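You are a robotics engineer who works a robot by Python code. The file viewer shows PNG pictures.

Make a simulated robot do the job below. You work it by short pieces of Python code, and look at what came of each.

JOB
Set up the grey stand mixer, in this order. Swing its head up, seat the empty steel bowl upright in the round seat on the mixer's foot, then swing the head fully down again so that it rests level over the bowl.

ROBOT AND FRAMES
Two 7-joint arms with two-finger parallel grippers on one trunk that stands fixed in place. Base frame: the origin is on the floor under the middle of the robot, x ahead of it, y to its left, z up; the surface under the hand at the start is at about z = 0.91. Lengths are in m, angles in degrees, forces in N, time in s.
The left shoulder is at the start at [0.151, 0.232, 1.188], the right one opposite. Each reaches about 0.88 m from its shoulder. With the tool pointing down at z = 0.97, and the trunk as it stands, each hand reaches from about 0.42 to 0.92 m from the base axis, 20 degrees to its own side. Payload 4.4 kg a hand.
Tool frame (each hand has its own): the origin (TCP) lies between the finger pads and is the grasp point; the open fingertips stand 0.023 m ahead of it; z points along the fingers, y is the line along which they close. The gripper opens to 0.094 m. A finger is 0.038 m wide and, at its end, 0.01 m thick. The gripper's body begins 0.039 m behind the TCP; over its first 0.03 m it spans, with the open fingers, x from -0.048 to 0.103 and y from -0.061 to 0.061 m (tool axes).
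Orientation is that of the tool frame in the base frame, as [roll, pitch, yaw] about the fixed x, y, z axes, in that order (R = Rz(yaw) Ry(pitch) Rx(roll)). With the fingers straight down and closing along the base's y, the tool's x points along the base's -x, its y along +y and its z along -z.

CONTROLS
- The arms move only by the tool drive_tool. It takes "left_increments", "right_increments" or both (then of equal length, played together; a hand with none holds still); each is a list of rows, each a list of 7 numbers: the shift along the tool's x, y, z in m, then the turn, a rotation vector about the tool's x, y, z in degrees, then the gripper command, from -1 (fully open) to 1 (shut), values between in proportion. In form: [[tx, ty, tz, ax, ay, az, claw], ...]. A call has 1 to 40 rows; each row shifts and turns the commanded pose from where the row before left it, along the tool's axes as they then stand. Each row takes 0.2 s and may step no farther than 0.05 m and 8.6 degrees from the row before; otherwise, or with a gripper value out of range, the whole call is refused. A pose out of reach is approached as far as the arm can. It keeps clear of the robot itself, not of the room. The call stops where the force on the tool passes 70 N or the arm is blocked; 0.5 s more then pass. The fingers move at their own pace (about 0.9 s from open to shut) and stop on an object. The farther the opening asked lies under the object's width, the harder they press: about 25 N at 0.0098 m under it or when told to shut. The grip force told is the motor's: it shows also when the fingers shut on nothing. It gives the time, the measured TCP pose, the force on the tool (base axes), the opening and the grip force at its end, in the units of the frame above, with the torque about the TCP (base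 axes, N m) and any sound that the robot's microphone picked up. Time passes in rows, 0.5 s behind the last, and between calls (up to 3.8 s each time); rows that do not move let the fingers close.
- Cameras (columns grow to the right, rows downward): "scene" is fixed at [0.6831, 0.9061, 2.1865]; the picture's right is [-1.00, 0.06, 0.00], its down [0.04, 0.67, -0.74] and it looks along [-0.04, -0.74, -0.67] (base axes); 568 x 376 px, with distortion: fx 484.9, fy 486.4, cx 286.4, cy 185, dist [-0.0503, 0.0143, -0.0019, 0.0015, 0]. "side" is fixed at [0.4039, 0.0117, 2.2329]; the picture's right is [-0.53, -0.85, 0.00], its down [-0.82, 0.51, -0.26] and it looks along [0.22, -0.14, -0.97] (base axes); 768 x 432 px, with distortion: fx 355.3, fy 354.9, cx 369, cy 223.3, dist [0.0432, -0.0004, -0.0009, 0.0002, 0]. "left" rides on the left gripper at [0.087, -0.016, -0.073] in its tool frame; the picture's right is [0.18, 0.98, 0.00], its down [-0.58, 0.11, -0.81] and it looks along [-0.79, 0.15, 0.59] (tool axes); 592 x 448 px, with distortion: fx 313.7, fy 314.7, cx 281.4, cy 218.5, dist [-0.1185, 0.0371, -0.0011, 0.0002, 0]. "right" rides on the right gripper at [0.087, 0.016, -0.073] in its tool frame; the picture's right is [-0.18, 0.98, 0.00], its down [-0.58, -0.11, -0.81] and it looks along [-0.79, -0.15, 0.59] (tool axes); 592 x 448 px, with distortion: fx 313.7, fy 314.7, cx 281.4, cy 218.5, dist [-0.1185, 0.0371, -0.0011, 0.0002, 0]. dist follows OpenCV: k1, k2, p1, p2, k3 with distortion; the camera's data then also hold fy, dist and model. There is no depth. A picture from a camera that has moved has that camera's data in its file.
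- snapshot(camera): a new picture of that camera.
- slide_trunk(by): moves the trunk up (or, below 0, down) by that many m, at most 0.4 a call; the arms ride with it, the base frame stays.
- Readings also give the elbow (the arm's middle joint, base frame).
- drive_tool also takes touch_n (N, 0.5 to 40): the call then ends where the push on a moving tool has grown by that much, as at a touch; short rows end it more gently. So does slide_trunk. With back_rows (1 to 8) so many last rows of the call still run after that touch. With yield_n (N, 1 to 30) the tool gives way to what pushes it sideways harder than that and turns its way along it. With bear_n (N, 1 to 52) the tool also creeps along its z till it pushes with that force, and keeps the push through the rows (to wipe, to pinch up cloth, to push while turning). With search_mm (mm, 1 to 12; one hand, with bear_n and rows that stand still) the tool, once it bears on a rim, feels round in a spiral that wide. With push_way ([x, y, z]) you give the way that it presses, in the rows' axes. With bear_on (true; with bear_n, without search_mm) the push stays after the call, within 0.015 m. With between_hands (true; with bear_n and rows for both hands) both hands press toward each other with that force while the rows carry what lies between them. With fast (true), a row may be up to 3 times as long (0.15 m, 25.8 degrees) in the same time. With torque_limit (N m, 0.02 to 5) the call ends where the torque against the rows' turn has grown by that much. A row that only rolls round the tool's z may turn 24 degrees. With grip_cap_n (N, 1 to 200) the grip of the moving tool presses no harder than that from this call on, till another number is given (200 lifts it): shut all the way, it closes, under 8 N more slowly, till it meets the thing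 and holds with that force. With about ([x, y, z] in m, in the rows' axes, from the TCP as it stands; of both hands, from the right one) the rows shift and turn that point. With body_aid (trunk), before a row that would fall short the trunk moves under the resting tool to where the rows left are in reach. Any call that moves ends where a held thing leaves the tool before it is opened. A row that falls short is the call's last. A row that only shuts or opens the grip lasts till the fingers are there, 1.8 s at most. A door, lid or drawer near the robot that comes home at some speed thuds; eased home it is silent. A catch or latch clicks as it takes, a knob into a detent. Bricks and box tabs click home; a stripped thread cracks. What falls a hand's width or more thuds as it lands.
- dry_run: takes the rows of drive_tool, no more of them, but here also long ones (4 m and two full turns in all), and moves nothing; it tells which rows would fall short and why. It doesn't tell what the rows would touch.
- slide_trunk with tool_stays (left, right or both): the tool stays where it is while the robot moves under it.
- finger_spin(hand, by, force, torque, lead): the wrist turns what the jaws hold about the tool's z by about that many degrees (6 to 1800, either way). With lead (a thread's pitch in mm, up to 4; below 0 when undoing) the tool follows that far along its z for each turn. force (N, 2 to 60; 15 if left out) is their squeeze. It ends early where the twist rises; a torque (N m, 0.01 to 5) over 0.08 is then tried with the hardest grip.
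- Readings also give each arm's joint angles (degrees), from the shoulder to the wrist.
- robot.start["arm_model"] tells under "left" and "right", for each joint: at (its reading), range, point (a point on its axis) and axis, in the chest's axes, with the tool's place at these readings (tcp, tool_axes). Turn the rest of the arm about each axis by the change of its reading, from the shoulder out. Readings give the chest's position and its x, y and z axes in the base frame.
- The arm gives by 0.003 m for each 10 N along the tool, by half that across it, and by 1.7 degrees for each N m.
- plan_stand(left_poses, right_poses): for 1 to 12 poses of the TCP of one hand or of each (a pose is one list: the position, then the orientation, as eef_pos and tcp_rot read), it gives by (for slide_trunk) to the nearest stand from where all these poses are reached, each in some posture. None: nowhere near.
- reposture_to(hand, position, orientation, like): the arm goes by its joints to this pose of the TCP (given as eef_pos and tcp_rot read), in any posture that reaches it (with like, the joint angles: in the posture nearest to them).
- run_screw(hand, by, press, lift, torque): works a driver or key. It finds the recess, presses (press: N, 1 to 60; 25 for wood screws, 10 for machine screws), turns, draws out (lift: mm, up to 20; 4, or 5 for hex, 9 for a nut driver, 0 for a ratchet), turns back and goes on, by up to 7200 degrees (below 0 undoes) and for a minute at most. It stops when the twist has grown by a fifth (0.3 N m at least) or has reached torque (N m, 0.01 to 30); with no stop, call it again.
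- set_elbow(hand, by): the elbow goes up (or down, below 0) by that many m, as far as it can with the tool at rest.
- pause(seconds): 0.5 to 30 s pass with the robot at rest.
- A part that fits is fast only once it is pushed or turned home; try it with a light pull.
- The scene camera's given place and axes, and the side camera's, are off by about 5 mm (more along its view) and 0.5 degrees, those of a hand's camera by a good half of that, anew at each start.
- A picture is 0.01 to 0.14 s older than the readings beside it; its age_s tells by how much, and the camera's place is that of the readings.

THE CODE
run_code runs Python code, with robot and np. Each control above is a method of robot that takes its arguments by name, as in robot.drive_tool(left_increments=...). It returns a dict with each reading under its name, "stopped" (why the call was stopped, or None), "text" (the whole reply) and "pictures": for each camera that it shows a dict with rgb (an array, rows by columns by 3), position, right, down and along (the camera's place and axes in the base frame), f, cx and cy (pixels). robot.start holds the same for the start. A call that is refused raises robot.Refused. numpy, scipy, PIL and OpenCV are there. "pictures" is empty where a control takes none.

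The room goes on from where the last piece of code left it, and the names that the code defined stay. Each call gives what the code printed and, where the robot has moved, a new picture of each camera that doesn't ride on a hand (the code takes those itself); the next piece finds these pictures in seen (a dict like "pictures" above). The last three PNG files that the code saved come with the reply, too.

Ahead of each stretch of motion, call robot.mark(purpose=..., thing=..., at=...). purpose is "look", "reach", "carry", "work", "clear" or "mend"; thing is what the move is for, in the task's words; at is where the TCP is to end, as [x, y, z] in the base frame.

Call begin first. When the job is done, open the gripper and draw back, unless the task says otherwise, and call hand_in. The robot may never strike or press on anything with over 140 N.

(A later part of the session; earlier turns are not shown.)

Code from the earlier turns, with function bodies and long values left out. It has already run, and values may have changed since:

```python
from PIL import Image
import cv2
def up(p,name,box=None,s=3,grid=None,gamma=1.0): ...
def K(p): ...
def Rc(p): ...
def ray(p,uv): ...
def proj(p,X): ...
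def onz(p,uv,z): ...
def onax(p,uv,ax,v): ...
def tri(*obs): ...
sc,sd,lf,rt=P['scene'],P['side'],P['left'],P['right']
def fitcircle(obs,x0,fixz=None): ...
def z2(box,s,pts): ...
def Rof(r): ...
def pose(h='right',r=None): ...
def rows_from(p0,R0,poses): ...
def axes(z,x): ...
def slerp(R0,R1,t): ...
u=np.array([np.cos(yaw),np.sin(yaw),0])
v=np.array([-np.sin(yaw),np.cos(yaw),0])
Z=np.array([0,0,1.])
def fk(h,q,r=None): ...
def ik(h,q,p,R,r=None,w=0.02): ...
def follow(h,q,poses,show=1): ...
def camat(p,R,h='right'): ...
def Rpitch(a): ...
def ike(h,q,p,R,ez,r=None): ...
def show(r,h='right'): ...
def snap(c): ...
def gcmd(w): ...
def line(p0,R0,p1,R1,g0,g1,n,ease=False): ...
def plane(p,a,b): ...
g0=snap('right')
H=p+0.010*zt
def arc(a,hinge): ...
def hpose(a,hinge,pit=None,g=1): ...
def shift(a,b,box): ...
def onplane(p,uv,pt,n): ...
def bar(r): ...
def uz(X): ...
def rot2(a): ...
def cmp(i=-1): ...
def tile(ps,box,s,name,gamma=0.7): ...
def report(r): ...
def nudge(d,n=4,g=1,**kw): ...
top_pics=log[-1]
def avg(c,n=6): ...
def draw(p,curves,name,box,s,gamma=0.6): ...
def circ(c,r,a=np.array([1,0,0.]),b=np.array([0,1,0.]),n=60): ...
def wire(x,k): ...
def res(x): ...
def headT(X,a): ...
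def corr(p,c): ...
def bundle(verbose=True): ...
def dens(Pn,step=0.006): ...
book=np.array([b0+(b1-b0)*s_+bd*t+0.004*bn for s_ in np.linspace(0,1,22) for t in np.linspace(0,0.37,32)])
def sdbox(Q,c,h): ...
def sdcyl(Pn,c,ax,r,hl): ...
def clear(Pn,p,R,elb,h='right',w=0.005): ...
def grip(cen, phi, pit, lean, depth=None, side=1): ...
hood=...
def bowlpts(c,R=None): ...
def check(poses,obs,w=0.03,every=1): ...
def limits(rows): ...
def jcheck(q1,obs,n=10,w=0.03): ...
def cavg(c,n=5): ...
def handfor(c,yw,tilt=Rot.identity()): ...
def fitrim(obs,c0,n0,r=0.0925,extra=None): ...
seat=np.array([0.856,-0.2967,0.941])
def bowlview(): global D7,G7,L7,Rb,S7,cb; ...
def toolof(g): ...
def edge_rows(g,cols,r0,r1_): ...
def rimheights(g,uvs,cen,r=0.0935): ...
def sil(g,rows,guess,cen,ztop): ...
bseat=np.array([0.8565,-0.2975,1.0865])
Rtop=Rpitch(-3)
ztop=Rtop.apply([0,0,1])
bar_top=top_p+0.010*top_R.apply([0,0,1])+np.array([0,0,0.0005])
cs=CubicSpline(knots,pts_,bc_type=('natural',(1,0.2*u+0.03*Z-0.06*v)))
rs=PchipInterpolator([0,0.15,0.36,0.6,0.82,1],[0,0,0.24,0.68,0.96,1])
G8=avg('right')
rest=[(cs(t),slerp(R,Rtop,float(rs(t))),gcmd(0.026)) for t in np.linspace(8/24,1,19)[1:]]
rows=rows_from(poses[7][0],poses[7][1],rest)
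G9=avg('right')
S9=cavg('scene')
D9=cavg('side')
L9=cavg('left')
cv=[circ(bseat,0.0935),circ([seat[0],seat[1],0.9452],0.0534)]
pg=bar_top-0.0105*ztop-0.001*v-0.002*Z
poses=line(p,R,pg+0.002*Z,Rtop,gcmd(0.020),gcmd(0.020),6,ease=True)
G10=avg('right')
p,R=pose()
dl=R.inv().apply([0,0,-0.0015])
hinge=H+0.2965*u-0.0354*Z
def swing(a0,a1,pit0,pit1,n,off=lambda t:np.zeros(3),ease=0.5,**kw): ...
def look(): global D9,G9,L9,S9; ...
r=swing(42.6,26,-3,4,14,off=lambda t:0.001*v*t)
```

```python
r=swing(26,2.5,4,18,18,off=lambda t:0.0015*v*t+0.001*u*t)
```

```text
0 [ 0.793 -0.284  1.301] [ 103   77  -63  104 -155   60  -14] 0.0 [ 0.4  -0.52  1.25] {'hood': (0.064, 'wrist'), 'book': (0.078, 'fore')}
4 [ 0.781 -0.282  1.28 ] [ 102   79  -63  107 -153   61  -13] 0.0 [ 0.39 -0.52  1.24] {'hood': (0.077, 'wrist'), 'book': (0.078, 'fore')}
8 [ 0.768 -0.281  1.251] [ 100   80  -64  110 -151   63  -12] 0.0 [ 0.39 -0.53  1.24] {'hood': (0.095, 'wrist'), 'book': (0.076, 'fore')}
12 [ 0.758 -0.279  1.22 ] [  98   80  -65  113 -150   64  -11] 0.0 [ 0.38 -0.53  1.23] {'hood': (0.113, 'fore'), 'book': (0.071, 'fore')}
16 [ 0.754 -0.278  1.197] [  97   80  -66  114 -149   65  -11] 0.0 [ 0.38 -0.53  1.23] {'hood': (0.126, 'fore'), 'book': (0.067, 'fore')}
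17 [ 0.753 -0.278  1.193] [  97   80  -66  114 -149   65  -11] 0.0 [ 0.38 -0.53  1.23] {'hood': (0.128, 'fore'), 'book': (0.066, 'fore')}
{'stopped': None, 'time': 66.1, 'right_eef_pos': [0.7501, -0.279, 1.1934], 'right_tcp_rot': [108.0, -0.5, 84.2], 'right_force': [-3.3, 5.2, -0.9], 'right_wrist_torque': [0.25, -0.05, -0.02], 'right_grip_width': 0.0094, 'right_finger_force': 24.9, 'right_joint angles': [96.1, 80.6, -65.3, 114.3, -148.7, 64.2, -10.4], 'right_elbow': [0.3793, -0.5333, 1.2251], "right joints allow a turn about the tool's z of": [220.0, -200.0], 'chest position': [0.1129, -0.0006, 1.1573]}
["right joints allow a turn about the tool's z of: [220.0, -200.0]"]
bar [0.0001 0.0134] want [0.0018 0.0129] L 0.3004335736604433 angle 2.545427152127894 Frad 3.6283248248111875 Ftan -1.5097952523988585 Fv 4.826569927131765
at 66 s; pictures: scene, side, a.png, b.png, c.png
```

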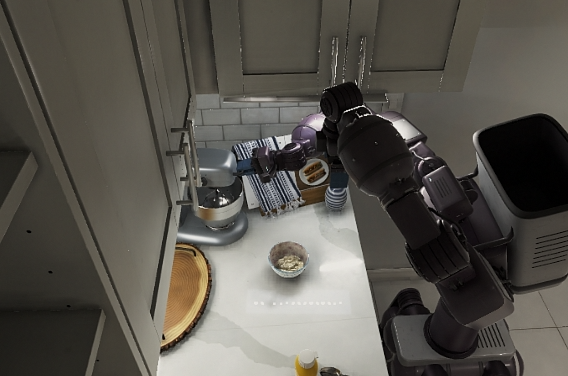

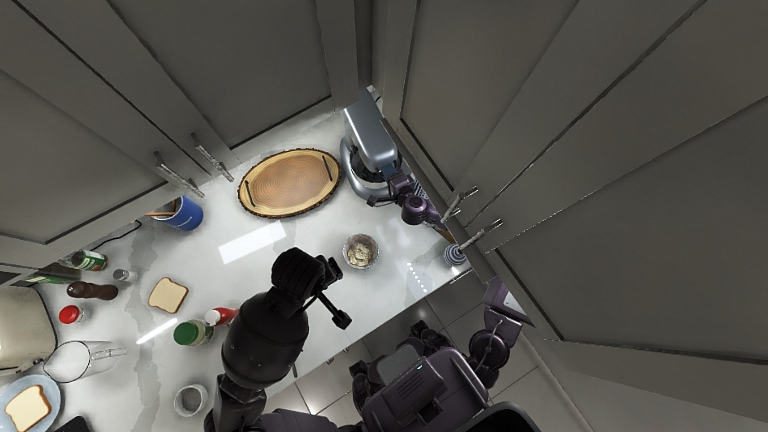

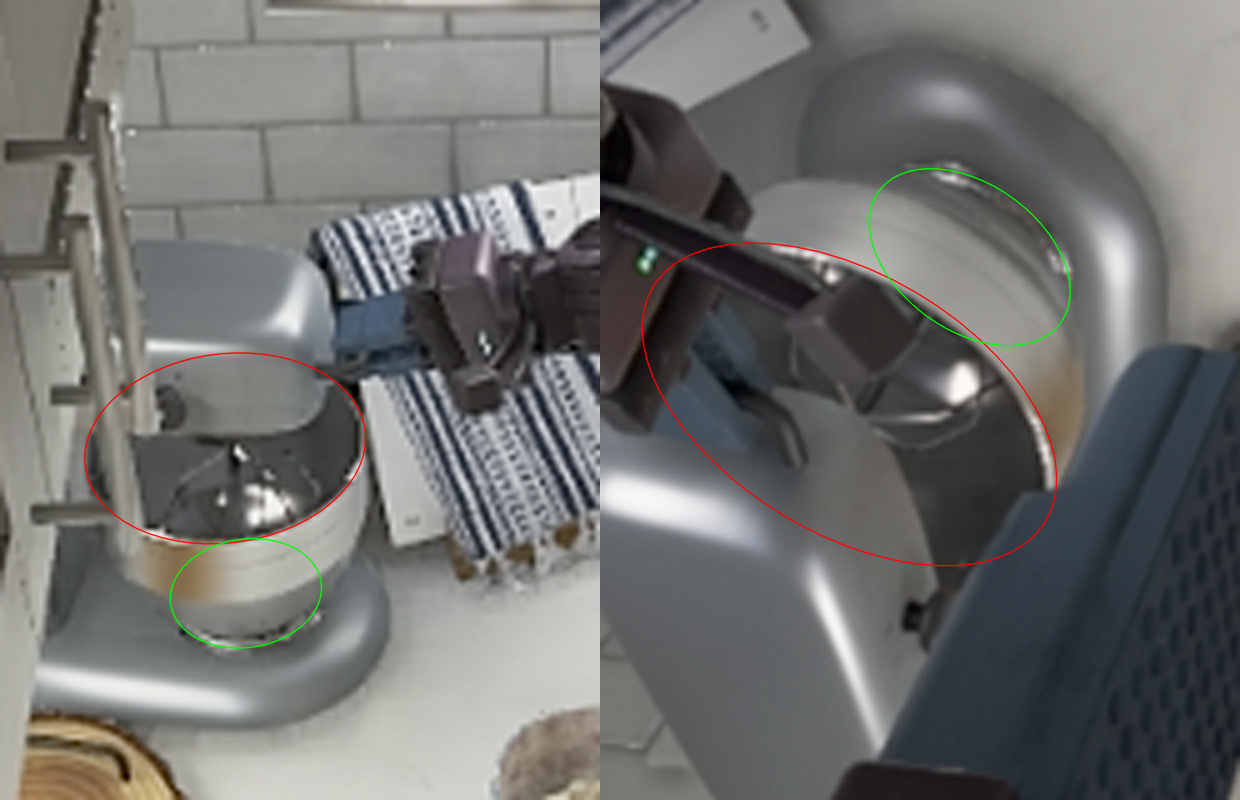

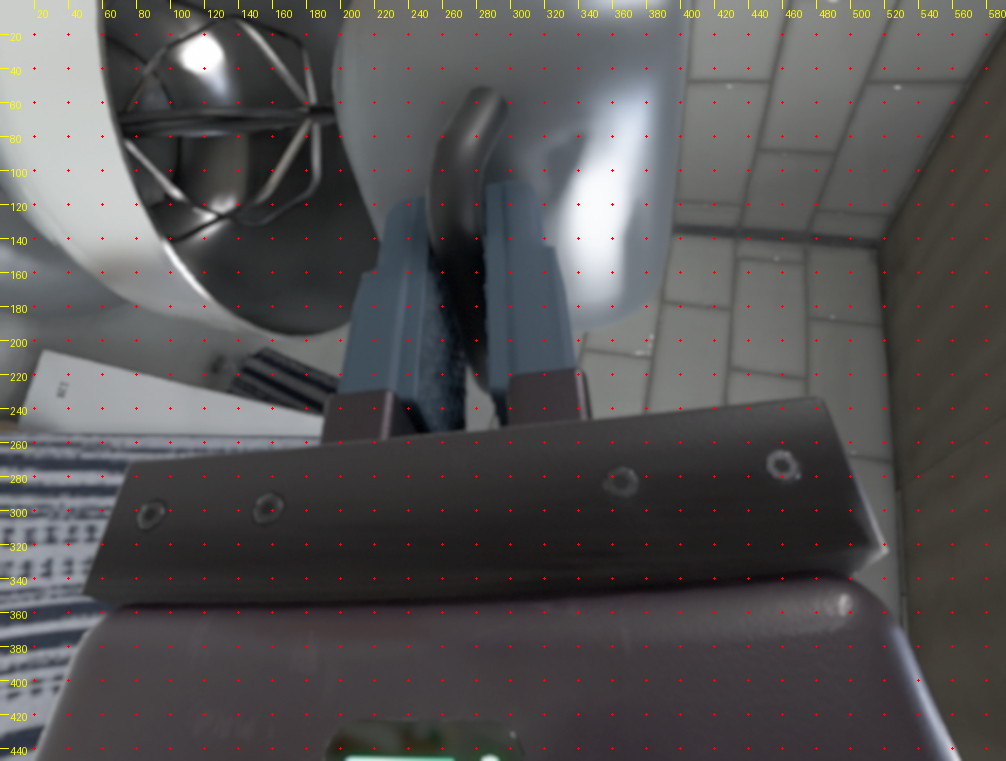

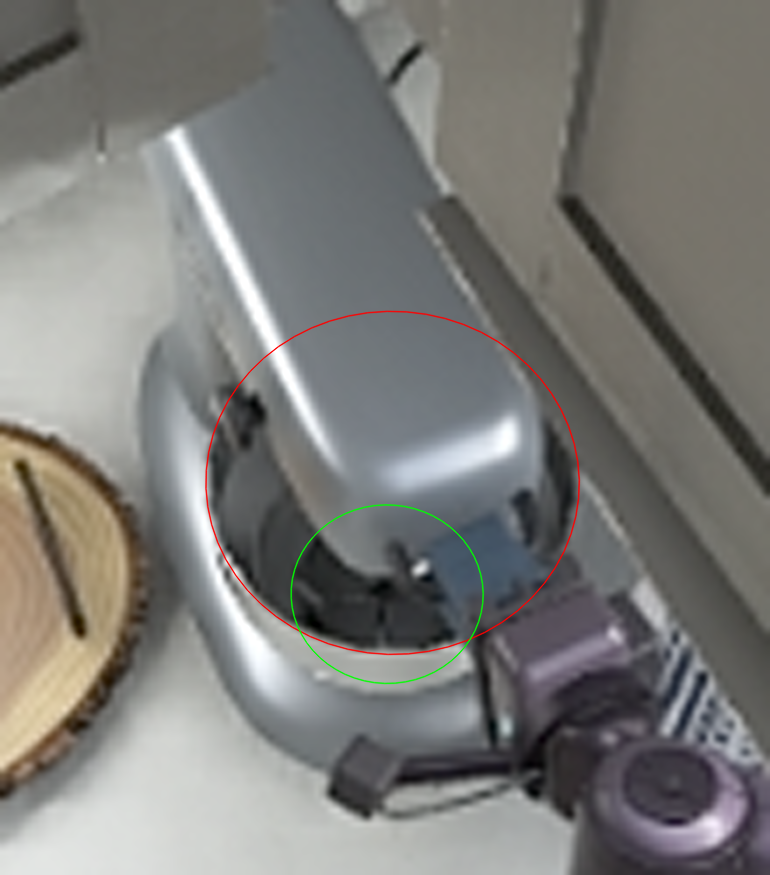

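```python
r=nudge(-0.021*Z-0.004*u+0.0015*v,9,touch_n=9); show(r)
print(uz(bar(r))); look()
tile([g0,G9],(100,0,450,260),2,'b.png')
```

```text
{'stopped': "stopped in row 9 (right hand): the force on the tool changed by as much as was asked; the commanded pose now lies on the row's line, as far along as the tool got", 'time': 68.5, 'right_eef_pos': [0.7479, -0.2789, 1.1791], 'right_tcp_rot': [107.8, -0.4, 84.3], 'right_force': [0.5, 3.5, 0.0], 'right_wrist_torque': [0.17, -0.08, -0.07], 'right_grip_width': 0.0094, 'right_finger_force': 24.8, 'right_joint angles': [94.4, 80.5, -65.1, 115.0, -150.7, 64.3, -9.1], 'right_elbow': [0.3815, -0.5369, 1.2211], "right joints allow a turn about the tool's z of": [220.0, -200.0], 'chest position': [0.1128, -0.0006, 1.1572]}
["right joints allow a turn about the tool's z of: [220.0, -200.0]", 'heard: click', "stopped in row 9 (right hand): the force on the tool changed by as much as was asked; the commanded pose now lies on the row's line, as far along as the tool got"]
[-0.0021 -0.0008]
at 69 s; pictures: scene, side, a.png, c.png, b.png
```

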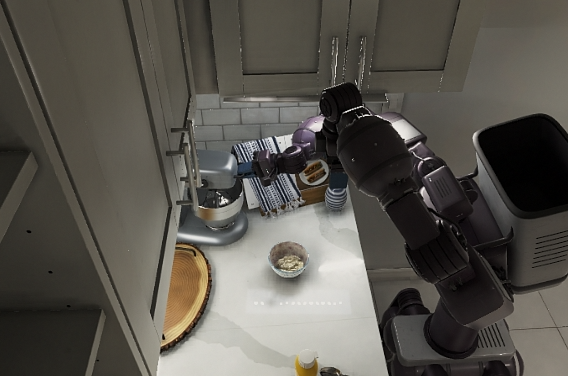

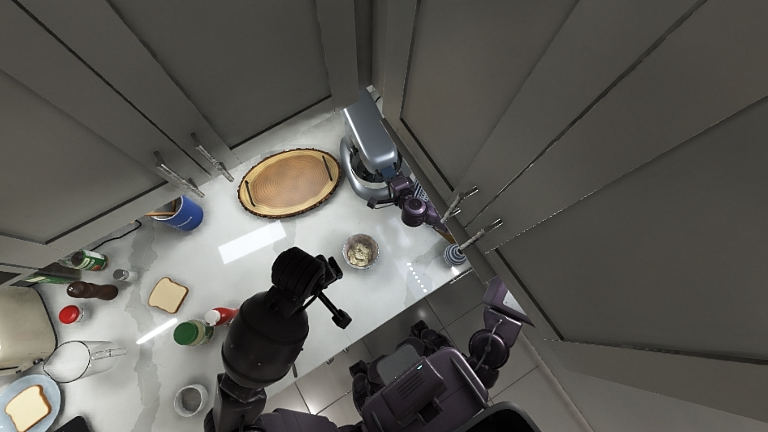

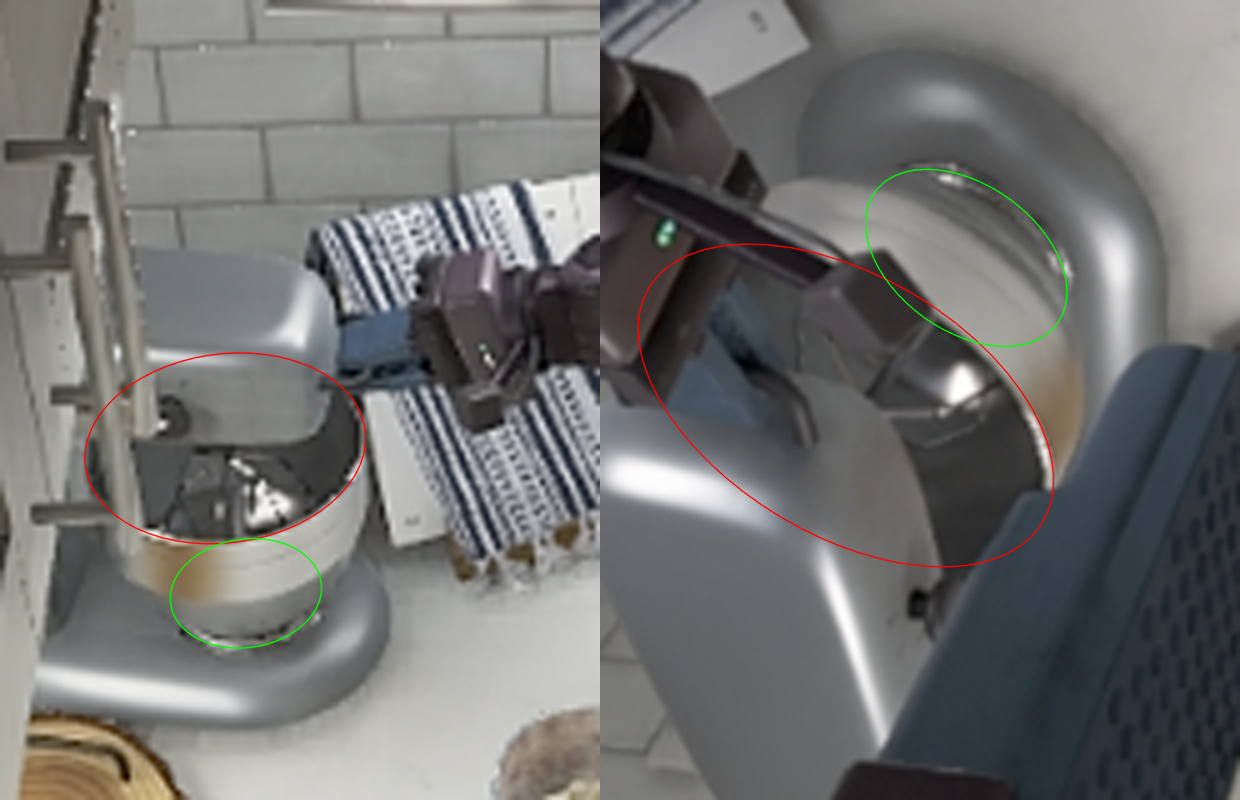

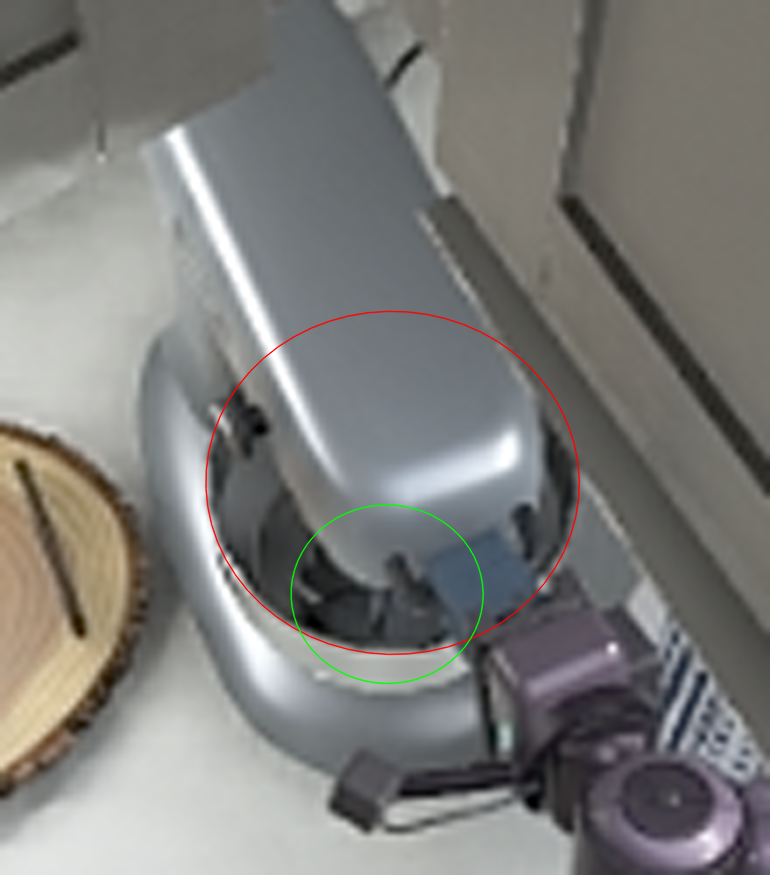

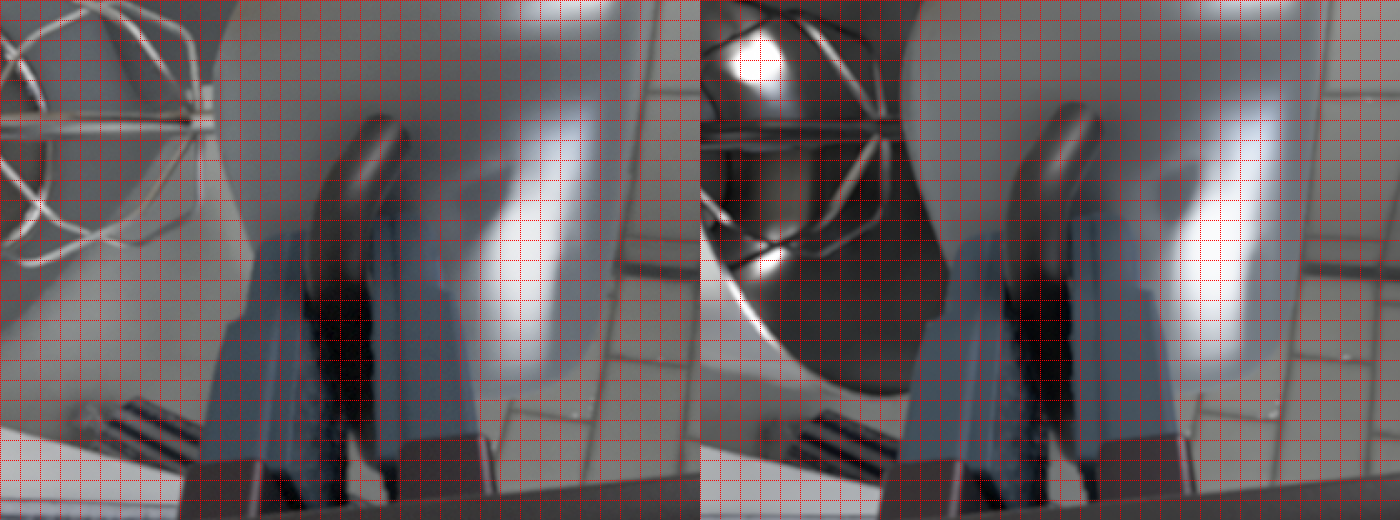

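```python
p,R=pose(); zt=R.apply([0,0,1])
ds=[0,0,0.008,0.022,0.04,0.06,0.08,0.097,0.11,0.115]; ws=[0.028,0.028,0.028,0.035,0.05,0.07,0.094,0.094,0.094,0.094]
poses=[(p-d*zt+max(0,d-0.03)*(0.3*v+0.1*Z),R,gcmd(w)) for d,w in zip(ds,ws)]
check(poses,{'hood':hood,'book':book},w=0.09,every=3)
robot.mark(purpose='clear',thing="handle of the mixer's head",at=poses[-1][0].tolist())
r=robot.drive_tool(right_increments=rows_from(p,R,poses)); show(r)
Sf,Df,Lf,Gf=avg('scene'),avg('side'),avg('left'),avg('right')
def pair(a,b,box,s,name):
    Image.fromarray(np.hstack([cv2.resize((255*(x['rgb'][box[1]:box[3],box[0]:box[2]]/255.)**0.7).astype(np.uint8),None,fx=s,fy=s,interpolation=cv2.INTER_CUBIC) for x in(a,b)])).save(name)
pair(sc,Sf,(165,120,355,290),4,'a.png'); pair(lf,Lf,(0,10,160,250),4,'b.png'); up(Gf,'c.png',None,1.7,None,0.7)
print('head',shift(sc,Sf,(200,146,236,180)),shift(sd,Df,(360,125,396,165)),'foot',shift(sd,Df,(350,190,398,204)),'book',shift(sc,Sf,(250,180,295,218)),'small',shift(sc,Sf,(264,238,310,264)))
```

```text
0 [ 0.748 -0.279  1.179] [  94   80  -65  115 -151   64   -9] 0.0 [ 0.38 -0.54  1.22] {'hood': (0.14, 'fore'), 'book': (0.06, 'fore')}
3 [ 0.727 -0.277  1.186] [  95   82  -65  119 -150   66   -8] 0.0 [ 0.37 -0.54  1.23] {'hood': (0.133, 'fore'), 'book': (0.068, 'fore')}
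6 [ 0.674 -0.257  1.209] [  97   85  -63  128 -146   74   -6] 0.0 [ 0.36 -0.55  1.24] {'hood': (0.113, 'fore'), 'book': (0.086, 'fore')}
9 [ 0.642 -0.243  1.223] [ 100   86  -61  133 -143   79   -5] 0.0 [ 0.36 -0.55  1.25] {'hood': (0.1, 'fore'), 'book': (0.098, 'fore')}
{'stopped': None, 'time': 71.3, 'right_eef_pos': [0.6405, -0.2432, 1.2255], 'right_tcp_rot': [108.0, 0.0, 84.0], 'right_force': [-0.5, 0.6, 0.3], 'right_wrist_torque': [-0.01, -0.04, 0.07], 'right_grip_width': 0.094, 'right_finger_force': 0.1, 'right_joint angles': [99.7, 85.2, -61.1, 133.0, -143.2, 79.9, -5.7], 'right_elbow': [0.3545, -0.5421, 1.2516], "right joints allow a turn about the tool's z of": [220.0, -180.0], 'chest position': [0.1111, 0.0002, 1.1581]}
["right joints allow a turn about the tool's z of: [220.0, -180.0]"]
head (array([0.0024, 0.3985], dtype=float32), 0.952) (array([-0.4195,  0.4329], dtype=float32), 0.91) foot (array([-1.2086,  0.3879], dtype=float32), 0.784) book (array([0.0105, 0.0398], dtype=float32), 0.926) small (array([-0.1924,  0.0506], dtype=float32), 0.978)
at 71 s; pictures: scene, side, a.png, b.png, c.png
```

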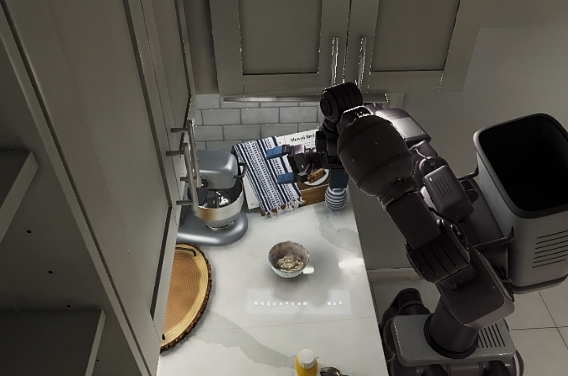

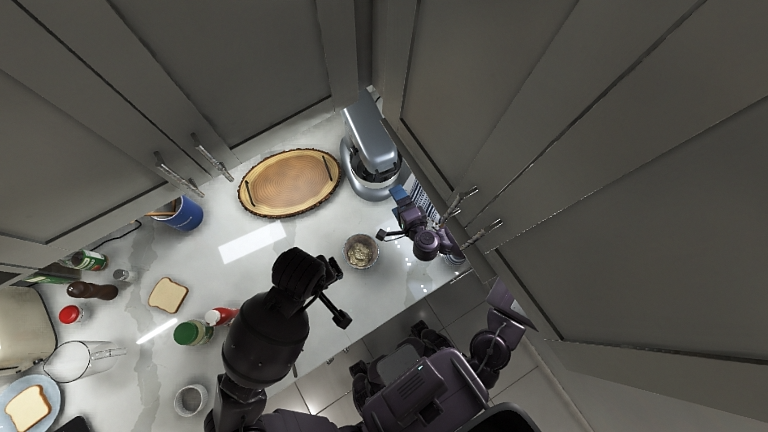

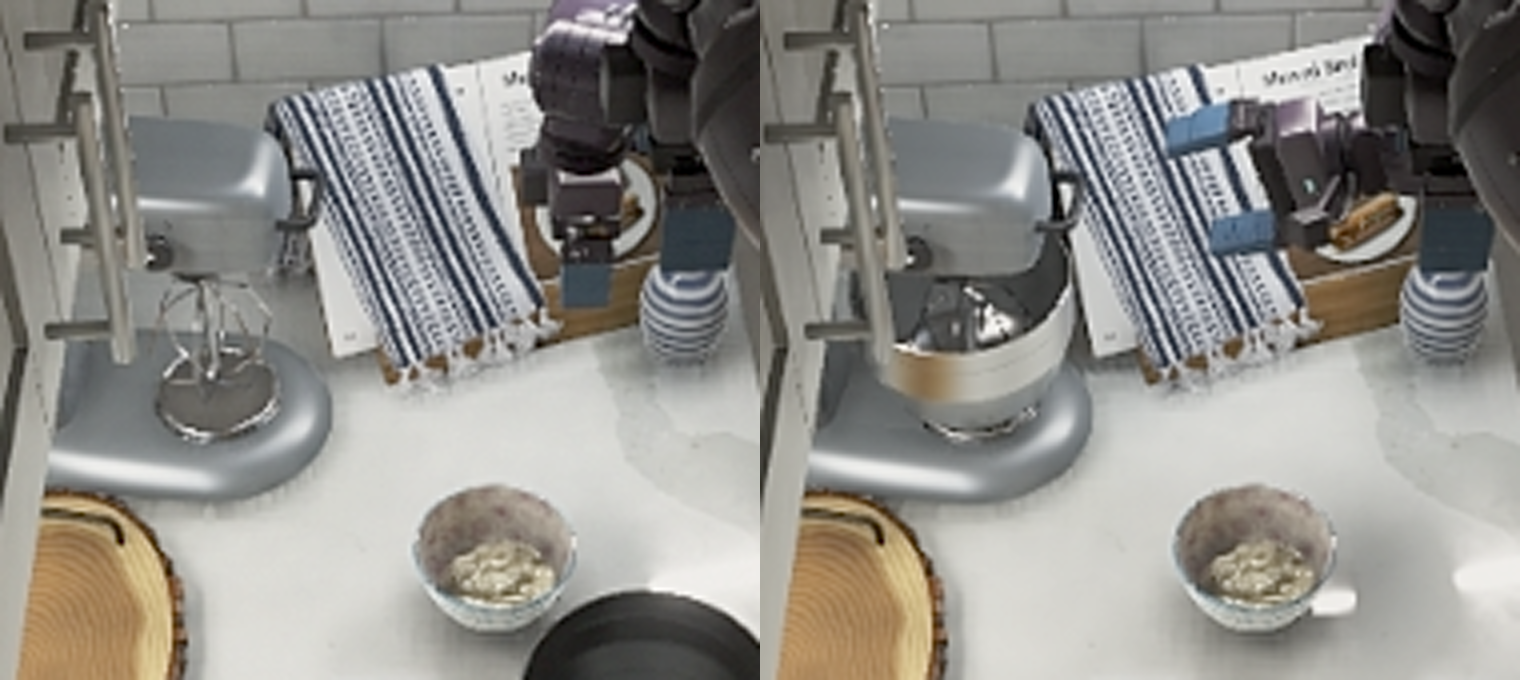

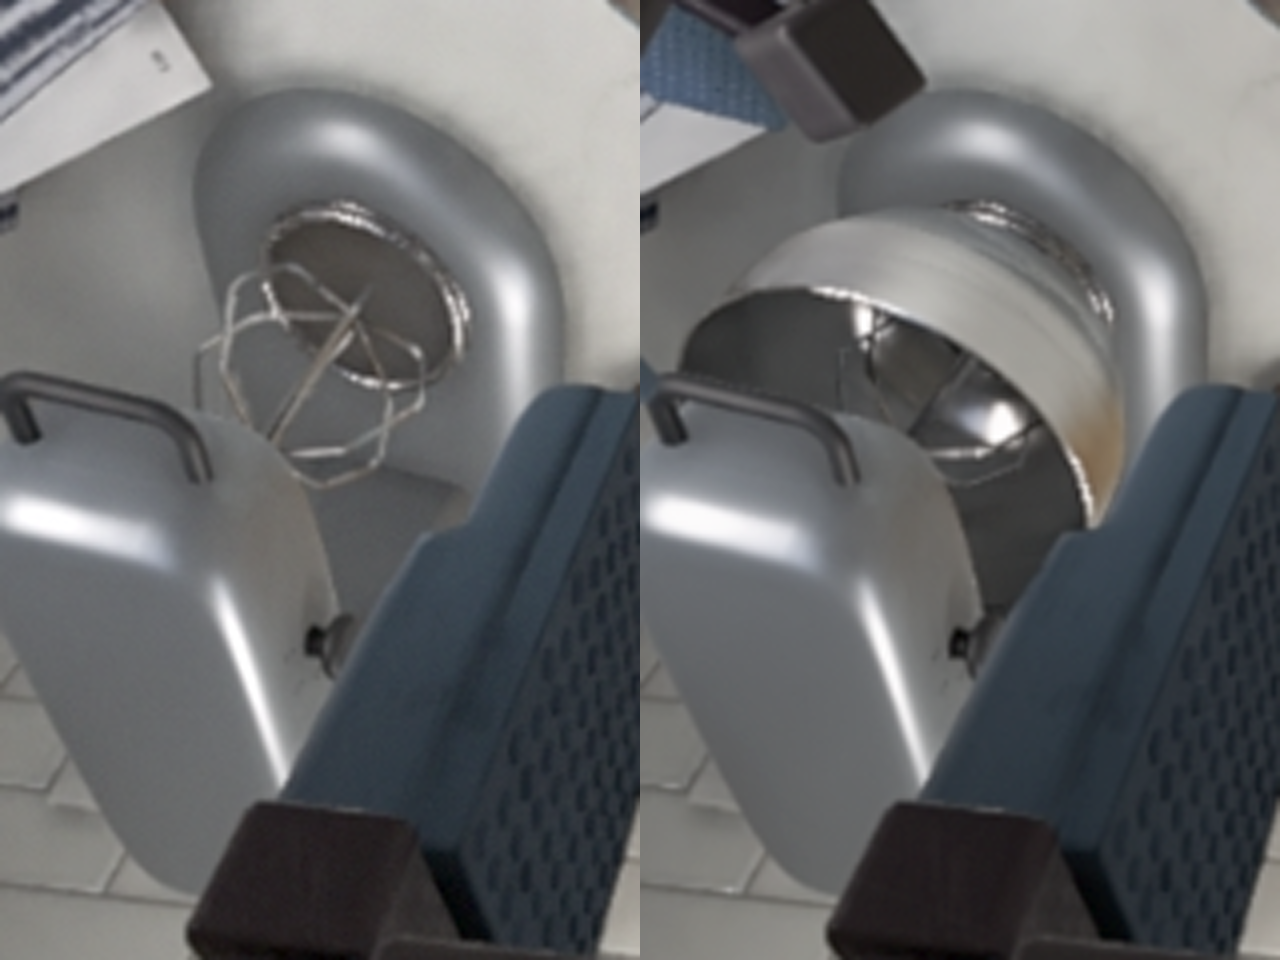

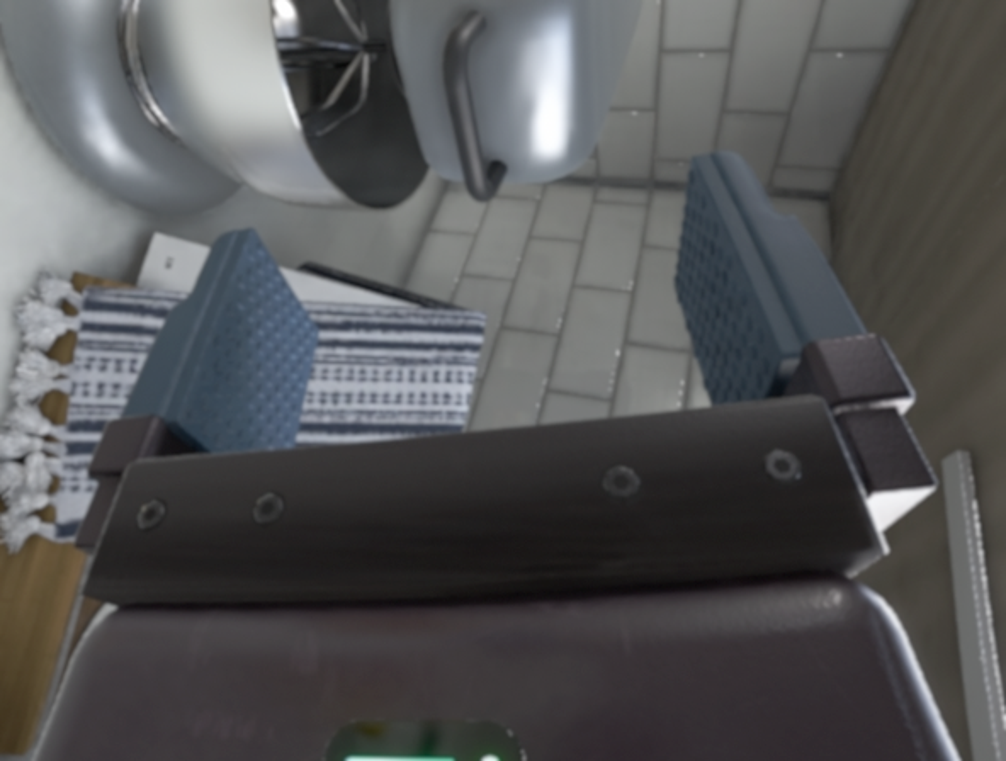

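Request:
hand_in()

```text
Handed in.
```

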